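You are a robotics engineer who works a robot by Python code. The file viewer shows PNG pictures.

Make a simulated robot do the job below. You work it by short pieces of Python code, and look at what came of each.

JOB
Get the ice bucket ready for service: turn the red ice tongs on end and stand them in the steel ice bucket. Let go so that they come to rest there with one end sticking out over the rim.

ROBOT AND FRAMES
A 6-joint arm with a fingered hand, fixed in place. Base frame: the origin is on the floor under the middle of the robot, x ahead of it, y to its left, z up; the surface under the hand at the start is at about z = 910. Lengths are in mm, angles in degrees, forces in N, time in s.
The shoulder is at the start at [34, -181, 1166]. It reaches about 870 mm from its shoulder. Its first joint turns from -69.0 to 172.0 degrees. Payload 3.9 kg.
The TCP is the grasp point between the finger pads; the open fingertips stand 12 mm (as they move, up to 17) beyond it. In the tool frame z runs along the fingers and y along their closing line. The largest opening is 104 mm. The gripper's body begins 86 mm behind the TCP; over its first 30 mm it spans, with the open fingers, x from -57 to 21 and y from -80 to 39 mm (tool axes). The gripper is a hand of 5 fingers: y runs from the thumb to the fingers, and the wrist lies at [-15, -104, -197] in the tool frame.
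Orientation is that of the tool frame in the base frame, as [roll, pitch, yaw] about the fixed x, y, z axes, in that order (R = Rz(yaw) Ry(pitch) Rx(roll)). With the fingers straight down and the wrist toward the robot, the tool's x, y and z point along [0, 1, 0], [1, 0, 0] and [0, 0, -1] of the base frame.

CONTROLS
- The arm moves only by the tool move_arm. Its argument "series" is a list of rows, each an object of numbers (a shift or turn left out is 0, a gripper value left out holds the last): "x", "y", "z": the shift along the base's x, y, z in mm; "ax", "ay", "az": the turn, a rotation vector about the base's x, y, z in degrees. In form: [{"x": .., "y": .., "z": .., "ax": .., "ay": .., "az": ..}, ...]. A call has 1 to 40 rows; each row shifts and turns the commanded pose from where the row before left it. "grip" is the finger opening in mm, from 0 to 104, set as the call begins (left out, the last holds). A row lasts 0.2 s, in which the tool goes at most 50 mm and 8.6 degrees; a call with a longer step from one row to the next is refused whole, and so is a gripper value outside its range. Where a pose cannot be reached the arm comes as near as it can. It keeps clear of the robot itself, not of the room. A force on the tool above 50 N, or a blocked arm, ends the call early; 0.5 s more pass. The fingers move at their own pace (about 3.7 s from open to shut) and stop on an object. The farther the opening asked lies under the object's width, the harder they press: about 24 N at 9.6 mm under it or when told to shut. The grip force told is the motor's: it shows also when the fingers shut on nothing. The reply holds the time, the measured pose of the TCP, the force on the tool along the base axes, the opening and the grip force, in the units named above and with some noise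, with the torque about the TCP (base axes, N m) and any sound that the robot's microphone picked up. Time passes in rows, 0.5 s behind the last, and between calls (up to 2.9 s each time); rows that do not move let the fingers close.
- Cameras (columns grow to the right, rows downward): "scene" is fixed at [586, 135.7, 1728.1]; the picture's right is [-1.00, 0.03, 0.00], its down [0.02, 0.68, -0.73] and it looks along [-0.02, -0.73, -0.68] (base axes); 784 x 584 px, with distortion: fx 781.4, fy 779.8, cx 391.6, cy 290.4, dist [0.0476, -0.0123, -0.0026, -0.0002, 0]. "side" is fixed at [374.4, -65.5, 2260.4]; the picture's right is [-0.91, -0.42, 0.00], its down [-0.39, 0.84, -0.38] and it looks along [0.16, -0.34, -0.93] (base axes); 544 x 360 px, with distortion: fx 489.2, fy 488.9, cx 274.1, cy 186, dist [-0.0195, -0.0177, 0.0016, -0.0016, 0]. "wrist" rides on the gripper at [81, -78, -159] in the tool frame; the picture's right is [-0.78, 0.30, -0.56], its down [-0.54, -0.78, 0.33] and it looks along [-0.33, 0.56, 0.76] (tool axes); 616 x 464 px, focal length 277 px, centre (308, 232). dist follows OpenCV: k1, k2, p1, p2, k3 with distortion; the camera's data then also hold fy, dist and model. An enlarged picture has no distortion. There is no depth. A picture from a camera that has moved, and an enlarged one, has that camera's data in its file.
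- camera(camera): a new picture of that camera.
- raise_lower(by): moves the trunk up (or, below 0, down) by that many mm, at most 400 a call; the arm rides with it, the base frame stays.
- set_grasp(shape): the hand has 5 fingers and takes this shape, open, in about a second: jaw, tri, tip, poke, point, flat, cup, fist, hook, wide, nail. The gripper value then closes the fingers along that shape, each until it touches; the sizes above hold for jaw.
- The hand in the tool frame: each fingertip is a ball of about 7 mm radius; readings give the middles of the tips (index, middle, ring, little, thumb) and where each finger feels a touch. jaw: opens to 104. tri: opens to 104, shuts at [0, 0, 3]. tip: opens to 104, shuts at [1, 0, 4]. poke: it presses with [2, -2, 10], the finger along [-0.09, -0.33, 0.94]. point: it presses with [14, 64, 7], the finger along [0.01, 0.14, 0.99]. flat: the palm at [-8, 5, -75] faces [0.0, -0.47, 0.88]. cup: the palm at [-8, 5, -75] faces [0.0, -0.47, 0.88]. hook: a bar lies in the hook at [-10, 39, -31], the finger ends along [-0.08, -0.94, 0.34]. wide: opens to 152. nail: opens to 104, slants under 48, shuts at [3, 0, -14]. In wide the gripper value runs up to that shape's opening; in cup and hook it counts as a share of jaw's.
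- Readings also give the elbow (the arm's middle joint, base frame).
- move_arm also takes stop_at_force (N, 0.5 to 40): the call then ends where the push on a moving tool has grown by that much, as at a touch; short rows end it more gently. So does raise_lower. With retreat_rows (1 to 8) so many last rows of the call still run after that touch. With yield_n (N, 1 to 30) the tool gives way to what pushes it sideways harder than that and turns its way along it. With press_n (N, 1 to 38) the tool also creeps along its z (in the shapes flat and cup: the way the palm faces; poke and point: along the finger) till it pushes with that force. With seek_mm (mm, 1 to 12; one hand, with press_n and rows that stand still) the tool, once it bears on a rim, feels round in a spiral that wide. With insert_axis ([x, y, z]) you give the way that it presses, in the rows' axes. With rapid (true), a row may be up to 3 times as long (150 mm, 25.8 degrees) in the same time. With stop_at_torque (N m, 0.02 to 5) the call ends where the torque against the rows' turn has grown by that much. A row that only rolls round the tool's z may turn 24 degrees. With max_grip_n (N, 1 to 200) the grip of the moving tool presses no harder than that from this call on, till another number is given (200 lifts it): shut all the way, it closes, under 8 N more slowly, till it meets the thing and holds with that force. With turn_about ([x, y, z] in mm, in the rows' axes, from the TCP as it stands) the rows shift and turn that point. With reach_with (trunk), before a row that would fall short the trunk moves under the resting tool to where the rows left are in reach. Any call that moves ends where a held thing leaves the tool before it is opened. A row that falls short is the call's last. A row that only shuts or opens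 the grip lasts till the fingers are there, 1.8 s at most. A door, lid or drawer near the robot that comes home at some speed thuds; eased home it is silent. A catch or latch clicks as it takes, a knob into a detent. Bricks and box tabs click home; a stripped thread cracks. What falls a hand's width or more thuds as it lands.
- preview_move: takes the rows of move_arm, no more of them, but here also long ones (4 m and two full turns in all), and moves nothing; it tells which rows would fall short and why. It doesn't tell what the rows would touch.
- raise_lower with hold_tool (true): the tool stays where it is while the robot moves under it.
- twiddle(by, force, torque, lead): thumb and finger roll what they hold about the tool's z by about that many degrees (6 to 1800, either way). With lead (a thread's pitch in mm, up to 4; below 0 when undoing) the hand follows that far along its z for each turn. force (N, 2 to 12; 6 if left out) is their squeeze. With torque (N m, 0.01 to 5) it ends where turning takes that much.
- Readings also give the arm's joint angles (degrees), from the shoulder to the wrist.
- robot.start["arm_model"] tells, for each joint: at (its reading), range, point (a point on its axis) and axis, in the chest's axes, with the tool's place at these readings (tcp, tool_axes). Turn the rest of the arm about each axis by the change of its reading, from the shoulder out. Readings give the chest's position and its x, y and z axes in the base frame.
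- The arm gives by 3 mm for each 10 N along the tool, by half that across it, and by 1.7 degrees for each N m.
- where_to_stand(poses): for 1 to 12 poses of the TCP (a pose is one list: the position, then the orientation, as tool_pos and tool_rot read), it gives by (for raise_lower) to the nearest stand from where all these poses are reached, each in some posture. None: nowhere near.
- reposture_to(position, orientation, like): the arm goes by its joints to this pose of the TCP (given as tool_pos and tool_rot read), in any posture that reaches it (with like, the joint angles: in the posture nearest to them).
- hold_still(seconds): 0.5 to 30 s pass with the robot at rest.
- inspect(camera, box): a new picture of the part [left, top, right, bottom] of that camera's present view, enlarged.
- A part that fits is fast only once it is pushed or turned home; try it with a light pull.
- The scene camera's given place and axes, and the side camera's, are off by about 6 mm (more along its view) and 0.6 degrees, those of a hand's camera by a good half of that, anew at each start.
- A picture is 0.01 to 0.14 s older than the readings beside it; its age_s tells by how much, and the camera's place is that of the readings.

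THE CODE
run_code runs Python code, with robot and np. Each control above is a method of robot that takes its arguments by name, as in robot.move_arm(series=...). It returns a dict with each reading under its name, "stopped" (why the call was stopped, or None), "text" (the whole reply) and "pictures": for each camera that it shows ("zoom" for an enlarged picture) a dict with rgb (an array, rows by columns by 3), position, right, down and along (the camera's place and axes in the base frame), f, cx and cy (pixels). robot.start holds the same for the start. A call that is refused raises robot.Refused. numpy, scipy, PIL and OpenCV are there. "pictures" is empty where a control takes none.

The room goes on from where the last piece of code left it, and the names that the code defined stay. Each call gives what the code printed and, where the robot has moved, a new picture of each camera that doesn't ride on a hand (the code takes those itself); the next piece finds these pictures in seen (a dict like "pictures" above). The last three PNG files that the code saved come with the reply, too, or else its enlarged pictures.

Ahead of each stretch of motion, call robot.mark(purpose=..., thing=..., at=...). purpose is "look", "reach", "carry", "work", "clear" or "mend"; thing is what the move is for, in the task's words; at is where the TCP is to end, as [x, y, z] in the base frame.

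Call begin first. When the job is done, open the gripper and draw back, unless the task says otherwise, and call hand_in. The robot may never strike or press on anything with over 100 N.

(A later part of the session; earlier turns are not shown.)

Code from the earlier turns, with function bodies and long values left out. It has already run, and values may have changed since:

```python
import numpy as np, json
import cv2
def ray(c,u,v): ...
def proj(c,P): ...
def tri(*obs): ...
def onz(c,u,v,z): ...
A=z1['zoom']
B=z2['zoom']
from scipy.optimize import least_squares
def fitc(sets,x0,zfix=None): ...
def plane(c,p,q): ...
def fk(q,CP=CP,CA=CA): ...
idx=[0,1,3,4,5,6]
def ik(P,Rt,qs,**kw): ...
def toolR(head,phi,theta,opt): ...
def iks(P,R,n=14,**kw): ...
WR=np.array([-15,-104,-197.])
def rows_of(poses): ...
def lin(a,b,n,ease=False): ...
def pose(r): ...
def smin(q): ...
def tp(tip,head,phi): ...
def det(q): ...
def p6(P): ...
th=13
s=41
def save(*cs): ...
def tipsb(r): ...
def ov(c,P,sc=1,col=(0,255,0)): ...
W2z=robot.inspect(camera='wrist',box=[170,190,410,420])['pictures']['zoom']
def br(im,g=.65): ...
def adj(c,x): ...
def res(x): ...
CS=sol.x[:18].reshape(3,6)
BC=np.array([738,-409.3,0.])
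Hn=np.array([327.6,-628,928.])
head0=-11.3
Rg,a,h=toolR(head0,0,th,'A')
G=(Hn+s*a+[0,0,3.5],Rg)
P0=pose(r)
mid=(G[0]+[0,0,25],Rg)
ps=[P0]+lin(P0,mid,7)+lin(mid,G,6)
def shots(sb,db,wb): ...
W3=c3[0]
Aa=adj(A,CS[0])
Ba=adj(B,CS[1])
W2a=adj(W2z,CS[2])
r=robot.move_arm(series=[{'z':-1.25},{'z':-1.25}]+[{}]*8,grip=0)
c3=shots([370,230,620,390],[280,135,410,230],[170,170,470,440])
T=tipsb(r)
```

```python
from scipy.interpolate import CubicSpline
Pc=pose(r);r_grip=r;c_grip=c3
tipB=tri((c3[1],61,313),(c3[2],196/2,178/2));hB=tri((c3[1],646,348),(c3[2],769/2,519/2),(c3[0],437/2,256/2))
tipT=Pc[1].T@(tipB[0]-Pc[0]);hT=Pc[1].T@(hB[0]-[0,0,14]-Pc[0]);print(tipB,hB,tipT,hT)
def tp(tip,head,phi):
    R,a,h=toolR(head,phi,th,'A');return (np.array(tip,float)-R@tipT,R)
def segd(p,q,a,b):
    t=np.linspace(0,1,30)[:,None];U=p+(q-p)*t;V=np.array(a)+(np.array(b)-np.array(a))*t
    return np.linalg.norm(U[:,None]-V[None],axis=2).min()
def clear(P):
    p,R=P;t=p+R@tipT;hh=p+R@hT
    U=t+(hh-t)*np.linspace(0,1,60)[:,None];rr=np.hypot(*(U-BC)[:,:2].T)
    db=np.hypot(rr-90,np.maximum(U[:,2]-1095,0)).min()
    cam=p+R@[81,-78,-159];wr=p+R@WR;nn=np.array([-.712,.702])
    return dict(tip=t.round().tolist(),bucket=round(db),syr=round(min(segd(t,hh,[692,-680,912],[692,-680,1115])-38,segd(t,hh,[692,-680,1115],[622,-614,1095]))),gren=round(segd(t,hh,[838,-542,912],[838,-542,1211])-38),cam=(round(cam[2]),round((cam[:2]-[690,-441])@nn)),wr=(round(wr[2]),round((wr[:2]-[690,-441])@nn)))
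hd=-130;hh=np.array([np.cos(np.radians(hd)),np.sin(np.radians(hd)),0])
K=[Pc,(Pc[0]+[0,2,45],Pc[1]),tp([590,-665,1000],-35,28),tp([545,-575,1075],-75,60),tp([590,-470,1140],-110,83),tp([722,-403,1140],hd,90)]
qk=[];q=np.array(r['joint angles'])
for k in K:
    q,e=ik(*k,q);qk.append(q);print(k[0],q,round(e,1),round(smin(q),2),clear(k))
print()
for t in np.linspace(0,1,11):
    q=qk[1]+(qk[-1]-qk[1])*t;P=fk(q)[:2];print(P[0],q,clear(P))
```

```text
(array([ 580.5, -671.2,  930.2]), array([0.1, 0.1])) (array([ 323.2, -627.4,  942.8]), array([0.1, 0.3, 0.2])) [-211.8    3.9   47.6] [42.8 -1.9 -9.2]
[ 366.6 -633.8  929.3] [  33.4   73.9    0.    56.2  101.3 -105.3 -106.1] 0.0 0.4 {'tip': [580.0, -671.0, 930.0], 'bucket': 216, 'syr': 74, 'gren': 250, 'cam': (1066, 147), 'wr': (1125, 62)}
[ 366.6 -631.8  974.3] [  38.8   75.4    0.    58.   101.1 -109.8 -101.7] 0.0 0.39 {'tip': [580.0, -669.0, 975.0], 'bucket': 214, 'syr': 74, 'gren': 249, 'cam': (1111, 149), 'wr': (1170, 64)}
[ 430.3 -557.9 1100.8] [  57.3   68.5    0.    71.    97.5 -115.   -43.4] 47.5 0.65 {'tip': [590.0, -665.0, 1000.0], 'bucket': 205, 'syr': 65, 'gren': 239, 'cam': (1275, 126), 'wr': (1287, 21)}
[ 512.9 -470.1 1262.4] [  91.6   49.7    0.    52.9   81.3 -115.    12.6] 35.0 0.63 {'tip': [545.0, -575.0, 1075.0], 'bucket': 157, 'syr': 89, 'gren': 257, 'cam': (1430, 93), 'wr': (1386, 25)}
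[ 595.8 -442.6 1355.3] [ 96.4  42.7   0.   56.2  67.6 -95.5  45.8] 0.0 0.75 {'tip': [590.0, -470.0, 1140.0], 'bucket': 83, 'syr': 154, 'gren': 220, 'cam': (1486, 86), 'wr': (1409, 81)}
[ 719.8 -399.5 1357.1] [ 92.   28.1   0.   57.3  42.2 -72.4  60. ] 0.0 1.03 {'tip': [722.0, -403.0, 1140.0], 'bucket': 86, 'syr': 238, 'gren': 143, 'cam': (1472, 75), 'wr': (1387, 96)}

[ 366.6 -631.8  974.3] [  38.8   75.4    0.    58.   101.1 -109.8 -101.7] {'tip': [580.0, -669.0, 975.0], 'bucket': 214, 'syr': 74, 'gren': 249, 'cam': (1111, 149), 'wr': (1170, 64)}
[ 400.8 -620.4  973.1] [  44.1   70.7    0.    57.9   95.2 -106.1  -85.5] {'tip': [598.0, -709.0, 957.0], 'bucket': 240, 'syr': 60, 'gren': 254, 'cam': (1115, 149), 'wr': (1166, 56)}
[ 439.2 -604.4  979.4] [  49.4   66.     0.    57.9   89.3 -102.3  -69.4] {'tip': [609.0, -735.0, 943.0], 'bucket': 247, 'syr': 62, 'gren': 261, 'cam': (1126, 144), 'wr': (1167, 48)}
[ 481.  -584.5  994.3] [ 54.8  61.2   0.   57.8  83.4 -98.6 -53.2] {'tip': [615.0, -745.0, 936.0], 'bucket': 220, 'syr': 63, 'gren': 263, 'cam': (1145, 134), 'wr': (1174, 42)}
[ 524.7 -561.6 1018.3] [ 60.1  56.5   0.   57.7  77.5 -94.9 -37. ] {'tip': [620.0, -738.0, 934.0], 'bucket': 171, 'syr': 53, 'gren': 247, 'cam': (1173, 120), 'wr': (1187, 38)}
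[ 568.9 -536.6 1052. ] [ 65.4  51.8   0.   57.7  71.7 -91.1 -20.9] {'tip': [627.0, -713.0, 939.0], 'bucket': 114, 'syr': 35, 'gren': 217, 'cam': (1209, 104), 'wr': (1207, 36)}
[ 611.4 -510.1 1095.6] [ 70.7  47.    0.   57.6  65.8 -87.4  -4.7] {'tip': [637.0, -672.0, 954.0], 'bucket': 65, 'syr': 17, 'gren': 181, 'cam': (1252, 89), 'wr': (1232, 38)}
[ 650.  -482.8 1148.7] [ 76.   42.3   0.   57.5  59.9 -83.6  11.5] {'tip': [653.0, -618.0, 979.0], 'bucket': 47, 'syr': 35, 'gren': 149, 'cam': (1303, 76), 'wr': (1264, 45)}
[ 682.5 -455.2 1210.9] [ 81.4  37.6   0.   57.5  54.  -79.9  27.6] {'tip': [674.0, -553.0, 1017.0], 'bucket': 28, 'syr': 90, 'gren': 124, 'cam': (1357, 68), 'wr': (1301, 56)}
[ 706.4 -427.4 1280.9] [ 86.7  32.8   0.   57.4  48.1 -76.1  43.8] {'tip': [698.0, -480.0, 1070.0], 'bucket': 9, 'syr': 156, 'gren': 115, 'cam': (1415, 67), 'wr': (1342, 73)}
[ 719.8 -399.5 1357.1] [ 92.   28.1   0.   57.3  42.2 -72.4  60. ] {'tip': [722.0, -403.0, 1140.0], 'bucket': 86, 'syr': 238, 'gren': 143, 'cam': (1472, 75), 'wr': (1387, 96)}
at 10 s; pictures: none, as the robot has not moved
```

```python
from scipy.optimize import minimize
def clr(P):
    p,R=P;t=p+R@tipT;hh_=p+R@hT
    U=t+(hh_-t)*np.linspace(0,1,30)[:,None];rr=np.hypot(*(U-BC)[:,:2].T)
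    db=np.hypot(rr-90,np.maximum(U[:,2]-1095,0)).min()
    return t,db,min(segd(t,hh_,[692,-680,912],[692,-680,1115])-38,segd(t,hh_,[692,-680,1115],[622,-614,1095]))
def bez(qa,qb,x,ts):
    c1=qa+(qb-qa)/3;c2=qa+2*(qb-qa)/3;c1[idx]+=x[:6];c2[idx]+=x[6:]
    ts=np.array(ts)[:,None];return (1-ts)**3*qa+3*ts*(1-ts)**2*c1+3*ts**2*(1-ts)*c2+ts**3*qb
def plan(qa,qb):
    z0=clr(fk(qa)[:2])[0][2];ts=np.linspace(0,1,26)
    def f(x):
        o=list(x*.15)
        for t_,q in zip(ts,bez(qa,qb,x,ts)):
            t,db,ds=clr(fk(q)[:2])
            o+=[max(0,z0+60*t_-t[2]),max(0,42-db)*2,max(0,65-ds),max(0,-110-q[5])*5,max(0,t[2]-1140)]
        return np.array(o)
    return least_squares(f,np.ones(12)*.1,max_nfev=60).x
OV=tp([724,-402,1134],hd,90);qov,e=ik(*OV,qk[-1])
xb=plan(qk[1],qov);print(xb)
ps=[Pc,K[1]]
for q in bez(qk[1],qov,xb,np.linspace(0,1,17)[1:]):
    P=fk(q)[:2];ps.append(P);print(P[0],q,round(smin(q),2),clear(P))
pv=robot.preview_move(series=rows_of(ps))['text'];print(pv)
if pv.startswith('every'):
    robot.mark(purpose='carry',thing='red ice tongs',at=K[1][0].tolist())
    r=robot.move_arm(series=[{'z':6},{'z':11},{'z':14,'y':1},{'z':14,'y':1}]);print(r['text'])
    c3=shots([370,210,620,380],[280,135,410,230],[170,170,470,440]);T=tipsb(r)
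    P=pose(r);M=np.array([tipT,hT])@P[1].T+P[0]
    save(*[br(ov(c,M,k)) for c,k in zip(c3,(2,1,2))])
```

```text
[  7.5  11.2  -1.3   7.2 -12.8  13.7  29.1   5.5   6.3  13.1 -29.4  36.7]
[ 375.  -628.8  993.8] [  43.6   74.4    0.    57.8   98.7 -109.9  -88.9] 0.4 {'tip': [578.0, -703.0, 979.0], 'bucket': 245, 'syr': 78, 'gren': 268, 'cam': (1136, 155), 'wr': (1187, 62)}
[ 386.2 -622.  1014.8] [  48.7   73.     0.    57.9   96.3 -110.   -76. ] 0.42 {'tip': [573.0, -728.0, 983.0], 'bucket': 269, 'syr': 91, 'gren': 286, 'cam': (1162, 159), 'wr': (1204, 61)}
[ 400.2 -611.9 1037.6] [  53.9   71.2    0.    58.    93.9 -110.   -63.1] 0.45 {'tip': [565.0, -744.0, 987.0], 'bucket': 280, 'syr': 104, 'gren': 302, 'cam': (1189, 159), 'wr': (1222, 60)}
[ 416.7 -599.3 1062.6] [  59.1   69.1    0.    58.3   91.3 -109.9  -50.3] 0.48 {'tip': [557.0, -749.0, 992.0], 'bucket': 275, 'syr': 114, 'gren': 311, 'cam': (1217, 156), 'wr': (1240, 60)}
[ 435.3 -584.7 1090. ] [  64.3   66.7    0.    58.7   88.6 -109.6  -37.7] 0.52 {'tip': [550.0, -745.0, 998.0], 'bucket': 259, 'syr': 118, 'gren': 314, 'cam': (1248, 151), 'wr': (1259, 60)}
[ 455.6 -568.5 1119.7] [  69.3   64.1    0.    59.1   85.7 -109.   -25.3] 0.56 {'tip': [545.0, -731.0, 1007.0], 'bucket': 236, 'syr': 118, 'gren': 310, 'cam': (1280, 144), 'wr': (1279, 61)}
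[ 477.3 -551.1 1151.4] [  74.1   61.2    0.    59.5   82.7 -108.1  -13.4] 0.6 {'tip': [542.0, -710.0, 1018.0], 'bucket': 214, 'syr': 113, 'gren': 300, 'cam': (1312, 136), 'wr': (1300, 62)}
[ 499.8 -533.1 1184.6] [  78.6   58.     0.    59.8   79.4 -106.7   -1.9] 0.64 {'tip': [544.0, -682.0, 1032.0], 'bucket': 196, 'syr': 96, 'gren': 284, 'cam': (1345, 127), 'wr': (1321, 65)}
[ 523.2 -514.6 1218.4] [  82.6   54.7    0.    60.2   75.9 -104.9    9. ] 0.68 {'tip': [549.0, -648.0, 1049.0], 'bucket': 178, 'syr': 80, 'gren': 266, 'cam': (1377, 119), 'wr': (1341, 69)}
[ 547.2 -496.  1251.8] [  86.2   51.2    0.    60.4   72.1 -102.4   19.1] 0.72 {'tip': [559.0, -611.0, 1068.0], 'bucket': 158, 'syr': 67, 'gren': 247, 'cam': (1407, 111), 'wr': (1361, 73)}
[ 572.1 -477.6 1283.4] [ 89.1  47.6   0.   60.5  68.1 -99.4  28.5] 0.76 {'tip': [573.0, -571.0, 1087.0], 'bucket': 132, 'syr': 66, 'gren': 227, 'cam': (1434, 104), 'wr': (1378, 78)}
[ 598.3 -459.7 1311.7] [ 91.3  43.8   0.   60.4  63.7 -95.6  37. ] 0.81 {'tip': [593.0, -531.0, 1106.0], 'bucket': 99, 'syr': 89, 'gren': 207, 'cam': (1456, 97), 'wr': (1391, 83)}
[ 626.1 -442.7 1334.8] [ 92.6  40.    0.   60.2  59.  -91.1  44.5] 0.87 {'tip': [618.0, -492.0, 1123.0], 'bucket': 62, 'syr': 126, 'gren': 188, 'cam': (1472, 90), 'wr': (1400, 88)}
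[ 655.9 -426.7 1350.6] [ 93.1  36.1   0.   59.7  53.9 -85.6  50.9] 0.93 {'tip': [649.0, -456.0, 1136.0], 'bucket': 42, 'syr': 165, 'gren': 170, 'cam': (1480, 84), 'wr': (1403, 92)}
[ 687.9 -412.  1356.9] [ 92.6  32.1   0.   59.   48.4 -79.3  56.2] 0.99 {'tip': [684.0, -426.0, 1140.0], 'bucket': 57, 'syr': 204, 'gren': 155, 'cam': (1479, 79), 'wr': (1397, 94)}
[ 721.8 -398.5 1351.1] [ 91.   28.1   0.   58.   42.5 -71.9  60.1] 1.05 {'tip': [724.0, -402.0, 1134.0], 'bucket': 84, 'syr': 238, 'gren': 143, 'cam': (1466, 74), 'wr': (1381, 95)}
every row is in reach
fingertips at the last pose, as now bent (base frame): [[733.0, -401.0, 1357.0], [731.0, -406.0, 1340.0], [726.0, -412.0, 1326.0], [715.0, -422.0, 1313.0], [712.0, -388.0, 1351.0]]
t: 10.8
tool_pos: [366.5, -630.8, 975.4]
tool_rot: [-179.8, 12.9, 169.1]
force: [0.1, 0.6, -1.3]
ft_torque: [0.02, 0.07, -0.02]
width: 8.5
gripper_force: 23.8
shape: jaw
fingertips: [[1.1, 11.3, 4.0], [-10.6, 9.5, 2.7], [-27.8, 9.8, -0.5], [-42.6, 8.0, -12.9], [0.5, -11.5, 2.0]]
touch: [[0.6, 6.9, 4.2], [-8.8, 6.1, 3.4], -, -, [-0.4, -8.5, 2.1]]
joint angles: [34.6, 78.4, 0.0, 61.1, 106.0, -107.2, -100.1]
elbow: [93.6, -501.6, 1121.7]
joints allow a turn about the tool's z of: [0.0, 0.0]
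trunk travel left (down, up): [-273.0, 184.0]
chest position: [-5.2, -5.6, 1168.4]
chest axes: [[0.9958, 0.0004, -0.0911], [0.0, 1.0, 0.0048], [0.0911, -0.0048, 0.9958]]
at 11 s; pictures: scene, side, a.png, b.png, c.png
```

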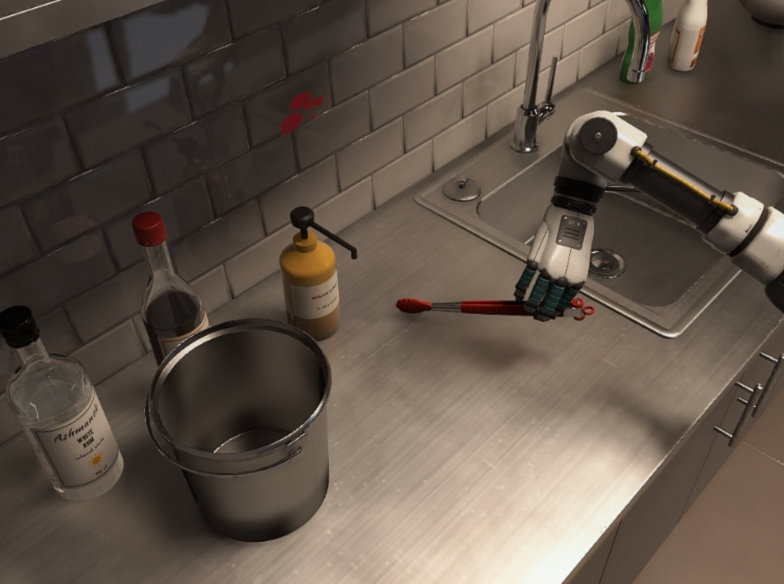

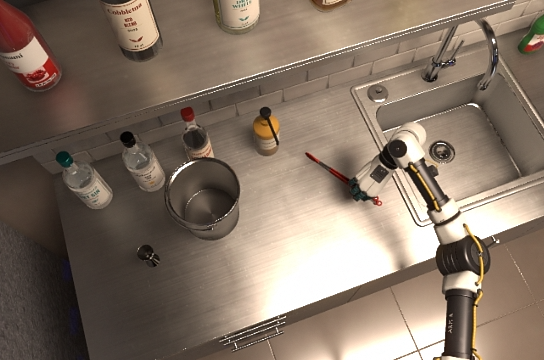

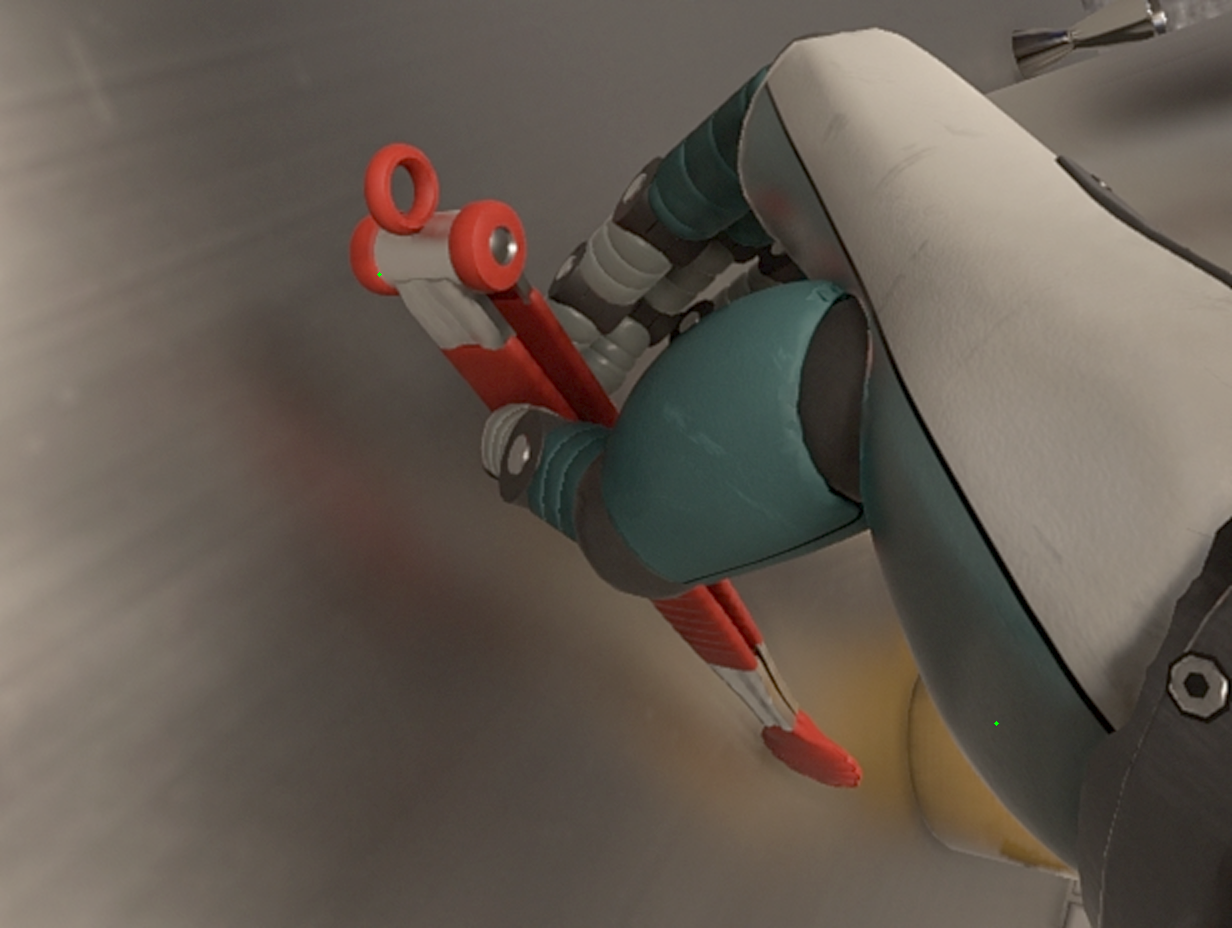

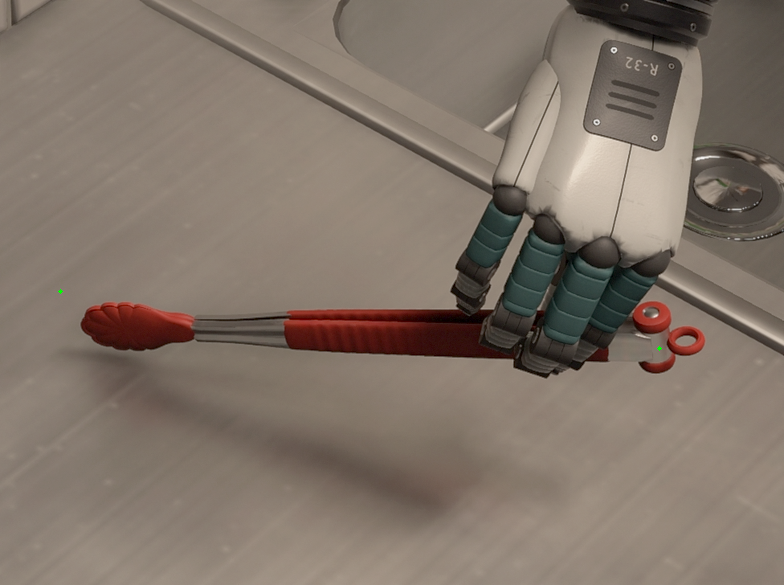

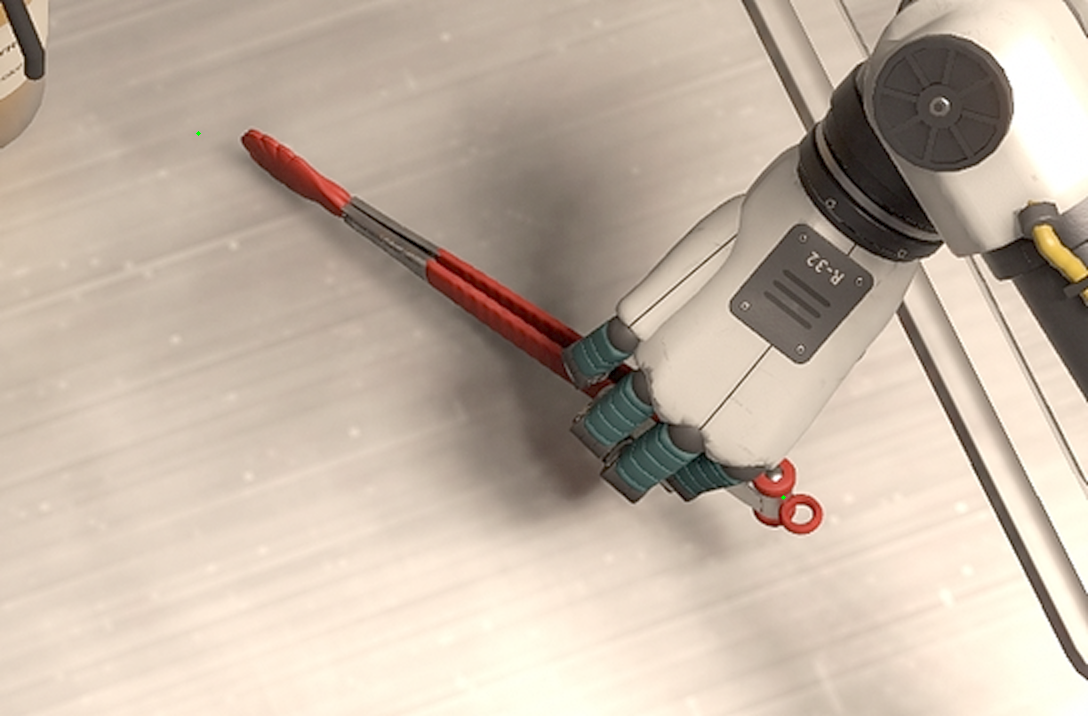

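```python
Pc=pose(r)
def inT(X,P=None):
    P=P or Pc;return P[1].T@(X-P[0])
tipB=tri((c3[1],81,323),(c3[2],245/2,135/2),(c3[0],859/2,780/2))
hB=tri((c3[1],651,313),(c3[2],775/2,475/2),(c3[0],504/2,245/2))
rB=tri((c3[1],686,340),(c3[2],801/2,514/2),(c3[0],402/2,188/2))
for x in (tipB,hB,rB): print(x,inT(x[0]))
u=tipB[0]-rB[0];print(np.linalg.norm(u));u/=np.linalg.norm(u);hc=rB[0]+u*((hB[0]-rB[0])@u);print(inT(hc),Pc[1].T@(hB[0]-hc),np.degrees(np.arcsin(u[2])),np.degrees(np.arctan2(u[1],u[0])))
```

```text
(array([ 570.3, -692.4,  935.1]), array([1.5, 2.1, 0.9])) [-197.4  -21.6   86.6]
(array([ 330.3, -620.4,  999.3]), array([0.6, 0.5, 0.1])) [ 31.2   3.2 -31.7]
(array([ 315.3, -614.7,  988.5]), array([0.2, 0.2, 0.4])) [ 49.1   6.  -24.7]
271.91117425852565
[ 36.7   4.6 -19.1] [ -5.5  -1.4 -12.6] -11.320047880110206 -16.934673497832307
at 11 s; pictures: none, as the robot has not moved
```

```python
def settongs(tipB,hB,rB,P):
    global tipT,hT,FT
    u=tipB-rB;u/=np.linalg.norm(u);hc=rB+u*((hB-rB)@u);n=hB-hc;n/=np.linalg.norm(n)
    tipT=inT(tipB,P);hT=inT(hc,P);FT=P[1].T@np.stack([u,n,np.cross(u,n)],1)
settongs(tipB[0],hB[0],rB[0],Pc)
def tp(tip,head,phi):
    h=np.array([np.cos(np.radians(head)),np.sin(np.radians(head)),0]);dn=np.array([0,0,-1.])
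    v=lambda ang:h*np.cos(np.radians(ang))+dn*np.sin(np.radians(ang))
    u,n=v(phi),v(phi-90);R=np.stack([u,n,np.cross(u,n)],1)@FT.T
    return (np.array(tip,float)-R@tipT,R)
def plan(qa,qb):
    z0=clr(fk(qa)[:2])[0][2];ts=np.linspace(0,1,26)
    def f(x):
        o=list(x*.15)
        for t_,q in zip(ts,bez(qa,qb,x,ts)):
            t,db,ds=clr(fk(q)[:2])
            o+=[max(0,z0+min(200*t_,30+50*t_)-t[2]),max(0,42-db)*2,max(0,65-ds),max(0,-111-q[5])*5,max(0,t[2]-1138)]
        return np.array(o)
    return least_squares(f,xb,max_nfev=60).x
hd=-133
qa,e=ik(*Pc,r['joint angles']);OV=tp([718,-402,1133],hd,90);qov,e=ik(*OV,qov);print(e)
xb=plan(qa,qov)
tt=np.linspace(0,1,201);PP=[fk(q)[:2] for q in bez(qa,qov,xb,tt)]
cost=np.r_[0,np.cumsum([max(np.linalg.norm([w['x'],w['y'],w['z']])/40,np.linalg.norm([w['ax'],w['ay'],w['az']])/8) for w in rows_of(PP)])]
wts=np.r_[.25,.5,.75,np.ones(20),.75,.5,.25];ts=np.interp(np.cumsum(wts)/wts.sum()*cost[-1],cost,tt)
ps=[Pc]
for q in bez(qa,qov,xb,ts):
    P=fk(q)[:2];ps.append(P);print(P[0],q,clear(P))
rows=rows_of(ps);print(max(np.linalg.norm([w['x'],w['y'],w['z']]) for w in rows),max(np.linalg.norm([w['ax'],w['ay'],w['az']]) for w in rows))
print(robot.preview_move(series=rows)['text'])
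```

```text
7.357438541051531e-13
[ 369.7 -630.9  978.8] [  39.3   75.5    0.    58.5  101.  -109.3  -99.4] {'tip': [571.0, -698.0, 937.0], 'bucket': 244, 'syr': 84, 'gren': 271, 'cam': (1116, 150), 'wr': (1175, 64)}
[ 376.  -631.   986.2] [  41.5   74.8    0.    58.6   99.3 -109.1  -95.5] {'tip': [573.0, -710.0, 942.0], 'bucket': 253, 'syr': 85, 'gren': 276, 'cam': (1125, 151), 'wr': (1182, 63)}
[ 384.9 -631.   998.6] [  44.8   73.8    0.    58.8   96.9 -108.8  -89.6] {'tip': [574.0, -726.0, 951.0], 'bucket': 267, 'syr': 89, 'gren': 284, 'cam': (1138, 153), 'wr': (1194, 62)}
[ 395.8 -630.4 1016.9] [  49.2   72.6    0.    59.1   93.7 -108.5  -81.7] {'tip': [571.0, -746.0, 964.0], 'bucket': 283, 'syr': 99, 'gren': 298, 'cam': (1158, 155), 'wr': (1211, 62)}
[ 405.6 -629.3 1036.8] [  53.6   71.4    0.    59.3   90.5 -108.4  -73.9] {'tip': [566.0, -762.0, 978.0], 'bucket': 291, 'syr': 112, 'gren': 312, 'cam': (1179, 156), 'wr': (1229, 63)}
[ 414.4 -627.6 1057.7] [  57.9   70.2    0.    59.6   87.4 -108.4  -66.2] {'tip': [558.0, -776.0, 992.0], 'bucket': 294, 'syr': 126, 'gren': 327, 'cam': (1201, 158), 'wr': (1247, 65)}
[ 422.5 -625.4 1079.2] [  62.1   69.1    0.    59.8   84.3 -108.4  -58.6] {'tip': [549.0, -786.0, 1006.0], 'bucket': 291, 'syr': 140, 'gren': 340, 'cam': (1223, 159), 'wr': (1266, 68)}
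[ 430.  -622.6 1101. ] [  66.2   67.9    0.    60.    81.3 -108.4  -51.1] {'tip': [538.0, -792.0, 1019.0], 'bucket': 284, 'syr': 152, 'gren': 349, 'cam': (1246, 159), 'wr': (1284, 71)}
[ 437.3 -619.3 1123. ] [  70.1   66.6    0.    60.2   78.4 -108.3  -43.7] {'tip': [527.0, -794.0, 1031.0], 'bucket': 277, 'syr': 161, 'gren': 354, 'cam': (1269, 159), 'wr': (1301, 75)}
[ 444.8 -615.3 1144.9] [  73.9   65.3    0.    60.3   75.4 -108.2  -36.5] {'tip': [516.0, -793.0, 1043.0], 'bucket': 272, 'syr': 166, 'gren': 354, 'cam': (1292, 158), 'wr': (1318, 79)}
[ 452.7 -610.7 1166.7] [  77.5   63.8    0.    60.3   72.5 -107.9  -29.3] {'tip': [507.0, -787.0, 1053.0], 'bucket': 268, 'syr': 165, 'gren': 351, 'cam': (1315, 156), 'wr': (1334, 83)}
[ 461.4 -605.4 1188.5] [  81.    62.3    0.    60.2   69.6 -107.5  -22.2] {'tip': [500.0, -777.0, 1062.0], 'bucket': 266, 'syr': 163, 'gren': 343, 'cam': (1338, 153), 'wr': (1349, 87)}
[ 471.4 -599.2 1210.1] [  84.2   60.5    0.    60.1   66.7 -106.8  -15.1] {'tip': [496.0, -764.0, 1071.0], 'bucket': 265, 'syr': 161, 'gren': 333, 'cam': (1360, 149), 'wr': (1363, 90)}
[ 483.  -591.9 1231.6] [  87.3   58.6    0.    59.9   63.8 -105.9   -8.2] {'tip': [495.0, -746.0, 1080.0], 'bucket': 263, 'syr': 156, 'gren': 322, 'cam': (1383, 144), 'wr': (1377, 94)}
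[ 496.8 -583.3 1253.1] [  90.1   56.4    0.    59.5   60.8 -104.6   -1.2] {'tip': [499.0, -724.0, 1088.0], 'bucket': 258, 'syr': 147, 'gren': 309, 'cam': (1404, 138), 'wr': (1389, 96)}
[ 513.4 -572.8 1274.3] [  92.7   53.9    0.    59.    57.8 -102.9    5.8] {'tip': [508.0, -698.0, 1097.0], 'bucket': 248, 'syr': 133, 'gren': 294, 'cam': (1425, 131), 'wr': (1401, 98)}
[ 533.6 -559.6 1295.2] [  95.    50.9    0.    58.3   54.7 -100.7   12.8] {'tip': [524.0, -666.0, 1107.0], 'bucket': 228, 'syr': 110, 'gren': 275, 'cam': (1445, 123), 'wr': (1411, 98)}
[ 557.3 -543.6 1314.4] [ 96.7  47.7   0.   57.5  51.6 -97.9  19.5] {'tip': [546.0, -631.0, 1117.0], 'bucket': 199, 'syr': 81, 'gren': 251, 'cam': (1462, 115), 'wr': (1419, 98)}
[ 582.4 -525.7 1329.7] [ 97.9  44.3   0.   56.5  48.8 -94.9  25.4] {'tip': [571.0, -596.0, 1125.0], 'bucket': 163, 'syr': 62, 'gren': 225, 'cam': (1475, 107), 'wr': (1425, 96)}
[ 608.1 -505.9 1341.3] [ 98.6  41.    0.   55.4  46.3 -91.7  30.5] {'tip': [598.0, -560.0, 1132.0], 'bucket': 122, 'syr': 70, 'gren': 199, 'cam': (1484, 100), 'wr': (1427, 95)}
[ 634.  -484.6 1349. ] [ 98.9  37.6   0.   54.3  44.  -88.3  35. ] {'tip': [625.0, -524.0, 1136.0], 'bucket': 82, 'syr': 99, 'gren': 174, 'cam': (1489, 94), 'wr': (1427, 93)}
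[ 659.5 -461.8 1353.2] [ 98.8  34.3   0.   53.2  42.  -84.8  38.9] {'tip': [653.0, -489.0, 1138.0], 'bucket': 51, 'syr': 136, 'gren': 154, 'cam': (1491, 90), 'wr': (1424, 92)}
[ 684.2 -437.8 1354. ] [ 98.4  31.1   0.   52.1  40.1 -81.3  42.2] {'tip': [680.0, -454.0, 1138.0], 'bucket': 46, 'syr': 176, 'gren': 143, 'cam': (1489, 86), 'wr': (1419, 92)}
[ 702.  -419.1 1352.6] [ 98.   28.8   0.   51.2  38.9 -78.6  44.5] {'tip': [699.0, -428.0, 1136.0], 'bucket': 63, 'syr': 206, 'gren': 141, 'cam': (1485, 85), 'wr': (1413, 92)}
[ 713.4 -406.4 1350.8] [ 97.6  27.2   0.   50.6  38.1 -76.8  45.8] {'tip': [712.0, -411.0, 1134.0], 'bucket': 75, 'syr': 226, 'gren': 144, 'cam': (1482, 85), 'wr': (1409, 93)}
[ 719.1 -399.9 1349.7] [ 97.5  26.5   0.   50.3  37.7 -76.   46.5] {'tip': [718.0, -402.0, 1133.0], 'bucket': 79, 'syr': 236, 'gren': 146, 'cam': (1480, 85), 'wr': (1406, 93)}
34.44080351133679 6.8904430547612865
every row is in reach
fingertips at the last pose, as now bent (base frame): [[730.0, -404.0, 1349.0], [726.0, -409.0, 1339.0], [721.0, -418.0, 1326.0], [710.0, -431.0, 1316.0], [710.0, -392.0, 1347.0]]
at 11 s; pictures: scene, side
```

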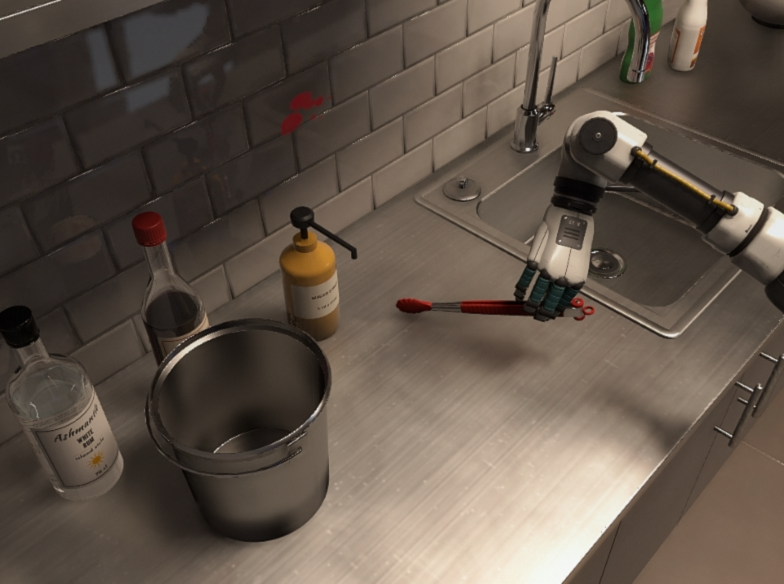

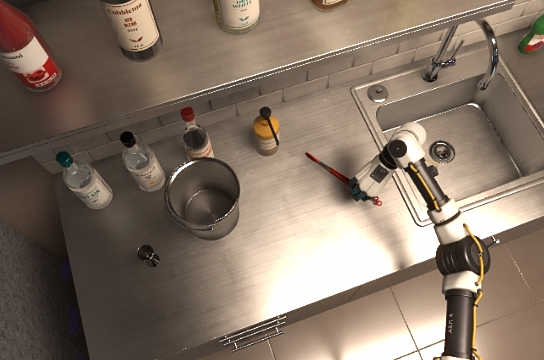

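```python
robot.mark(purpose='carry',thing='red ice tongs',at=OV[0].tolist())
r=robot.move_arm(series=rows);print(r['text'])
c3=shots([100,90,480,480],[130,90,330,250],[130,120,470,464]);T=tipsb(r)
P=pose(r);M=np.array([tipT,hT])@P[1].T+P[0]
save(*[br(ov(c,M,k)) for c,k in zip(c3,(2,2,2))])
```

```text
t: 14.2
tool_pos: [498.0, -582.0, 1252.4]
tool_rot: [163.2, -25.1, 88.6]
force: [0.3, -0.3, -0.2]
ft_torque: [-0.01, 0.01, 0.0]
width: 0.0
gripper_force: 15.6
shape: jaw
fingertips: [[5.7, 5.9, 5.2], [-10.6, 4.2, 2.7], [-26.8, 4.4, 1.5], [-42.9, 6.6, -12.8], [0.2, -4.7, 2.6]]
joint angles: [89.6, 56.3, 0.0, 61.9, 60.9, -105.3, 0.7]
elbow: [218.5, -458.8, 1179.3]
joints allow a turn about the tool's z of: [40.0, -20.0]
trunk travel left (down, up): [-273.0, 184.0]
chest position: [-3.0, -4.6, 1167.8]
chest axes: [[0.9958, 0.0003, -0.0921], [0.0, 1.0, 0.004], [0.0921, -0.004, 0.9957]]
stopped in row 16: the held thing left the tool; the commanded pose is now the measured one
at 14 s; pictures: scene, side, a.png, b.png, c.png
```

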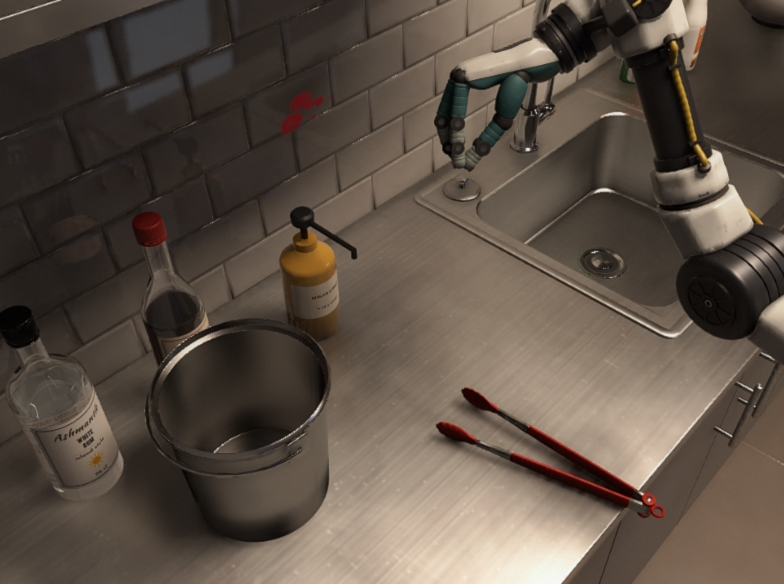

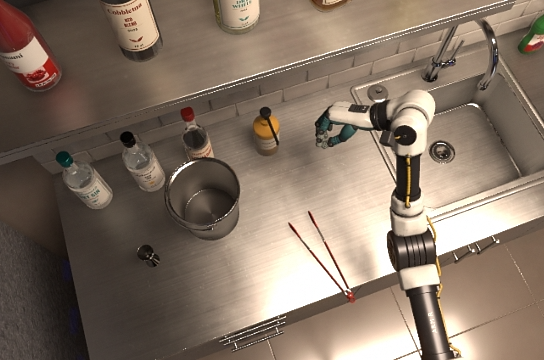

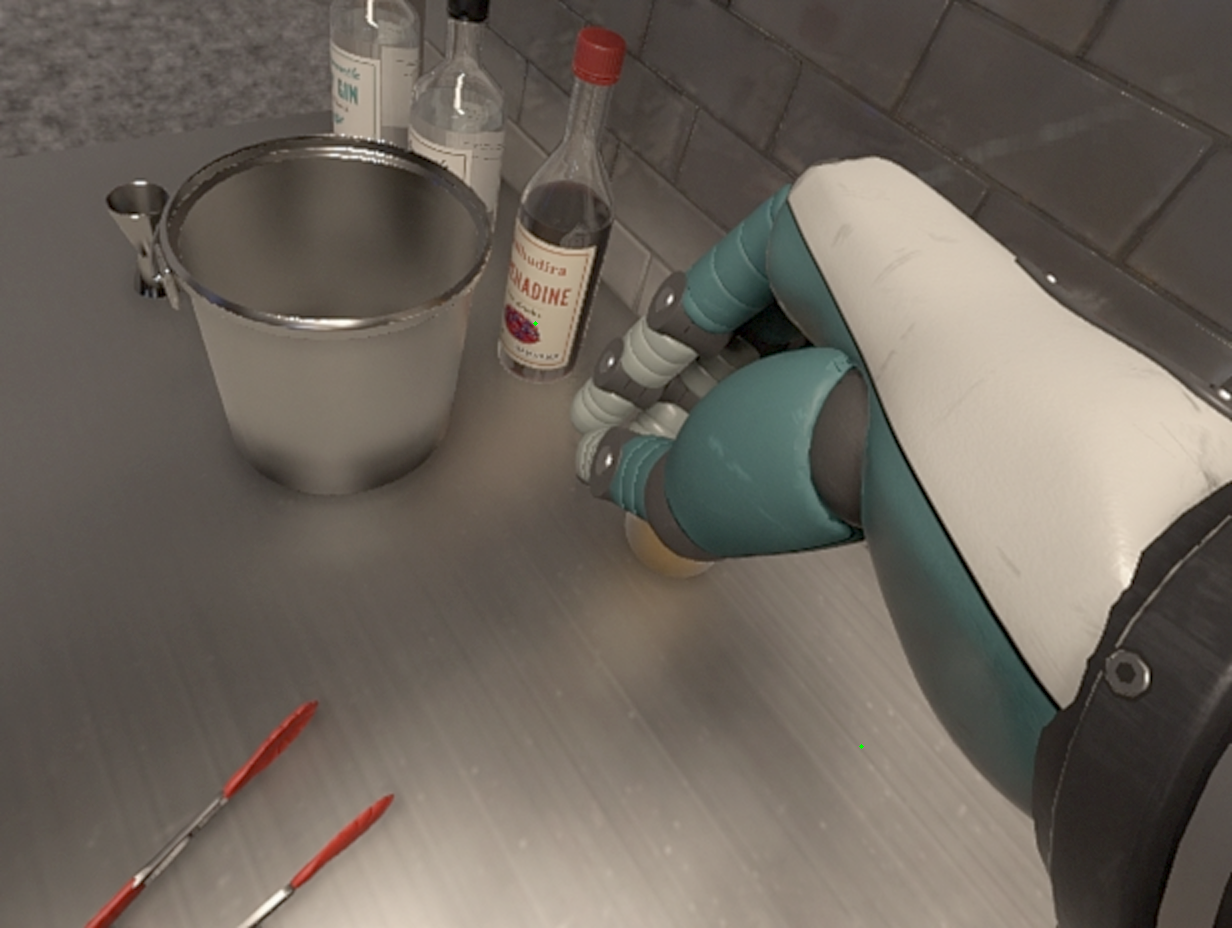

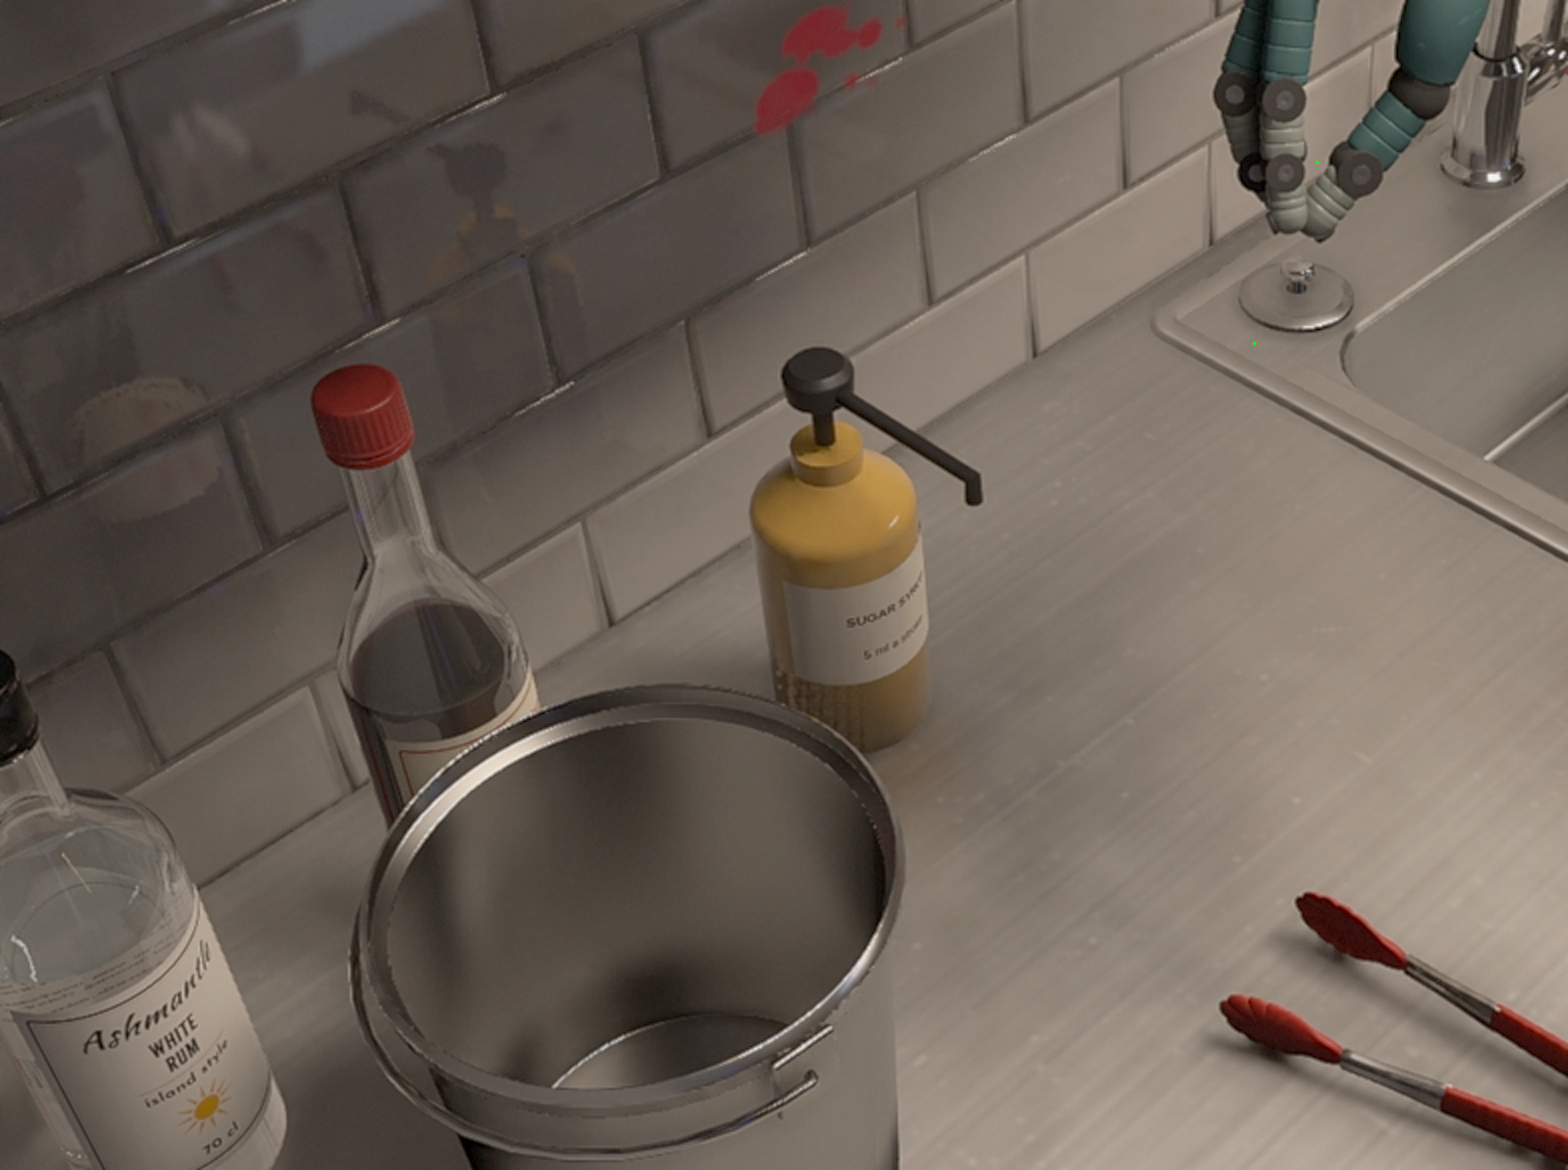

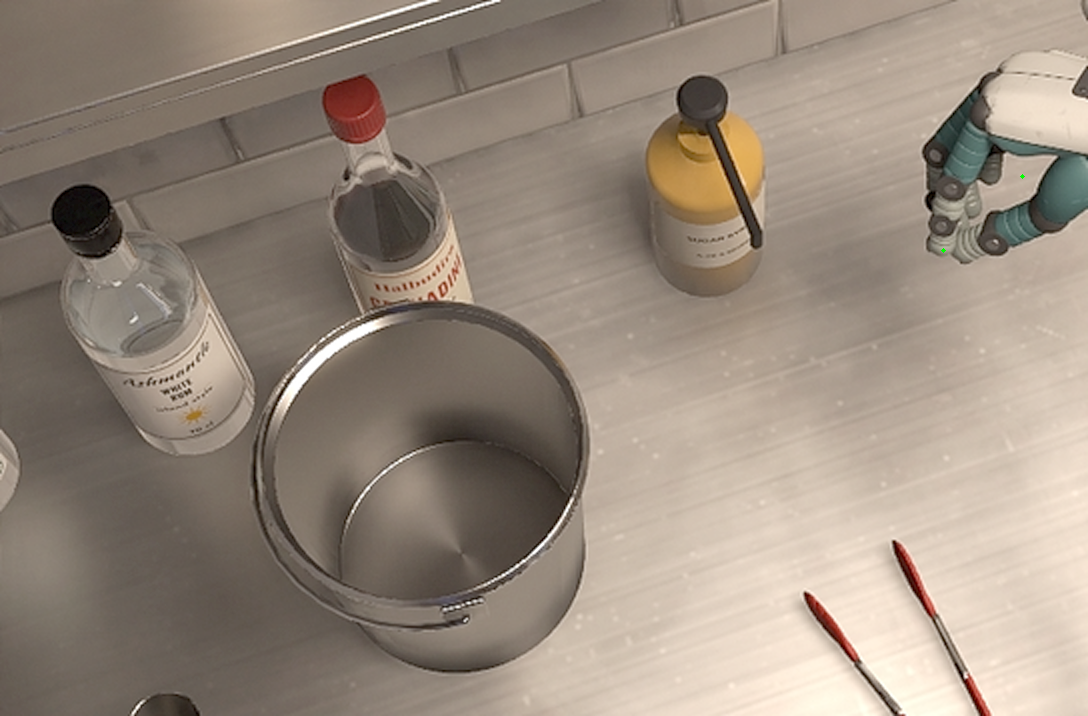

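```python
r_drop=r
Sn=adj(robot.inspect(camera='scene',box=[425,360,685,555])['pictures']['zoom'],CS[0])
Dn=adj(robot.inspect(camera='side',box=[250,205,400,310])['pictures']['zoom'],CS[1])
Sh=adj(robot.inspect(camera='scene',box=[550,445,680,540])['pictures']['zoom'],CS[0])
Wn=adj(robot.camera(camera='wrist')['pictures']['wrist'],CS[2])
def up(c,k=2): return br(cv2.resize(c['rgb'],None,fx=k,fy=k,interpolation=cv2.INTER_CUBIC),.8)
save(up(Sn),up(Dn),up(Sh,1))
```

```text
at 14 s; pictures: a.png, b.png, c.png
```

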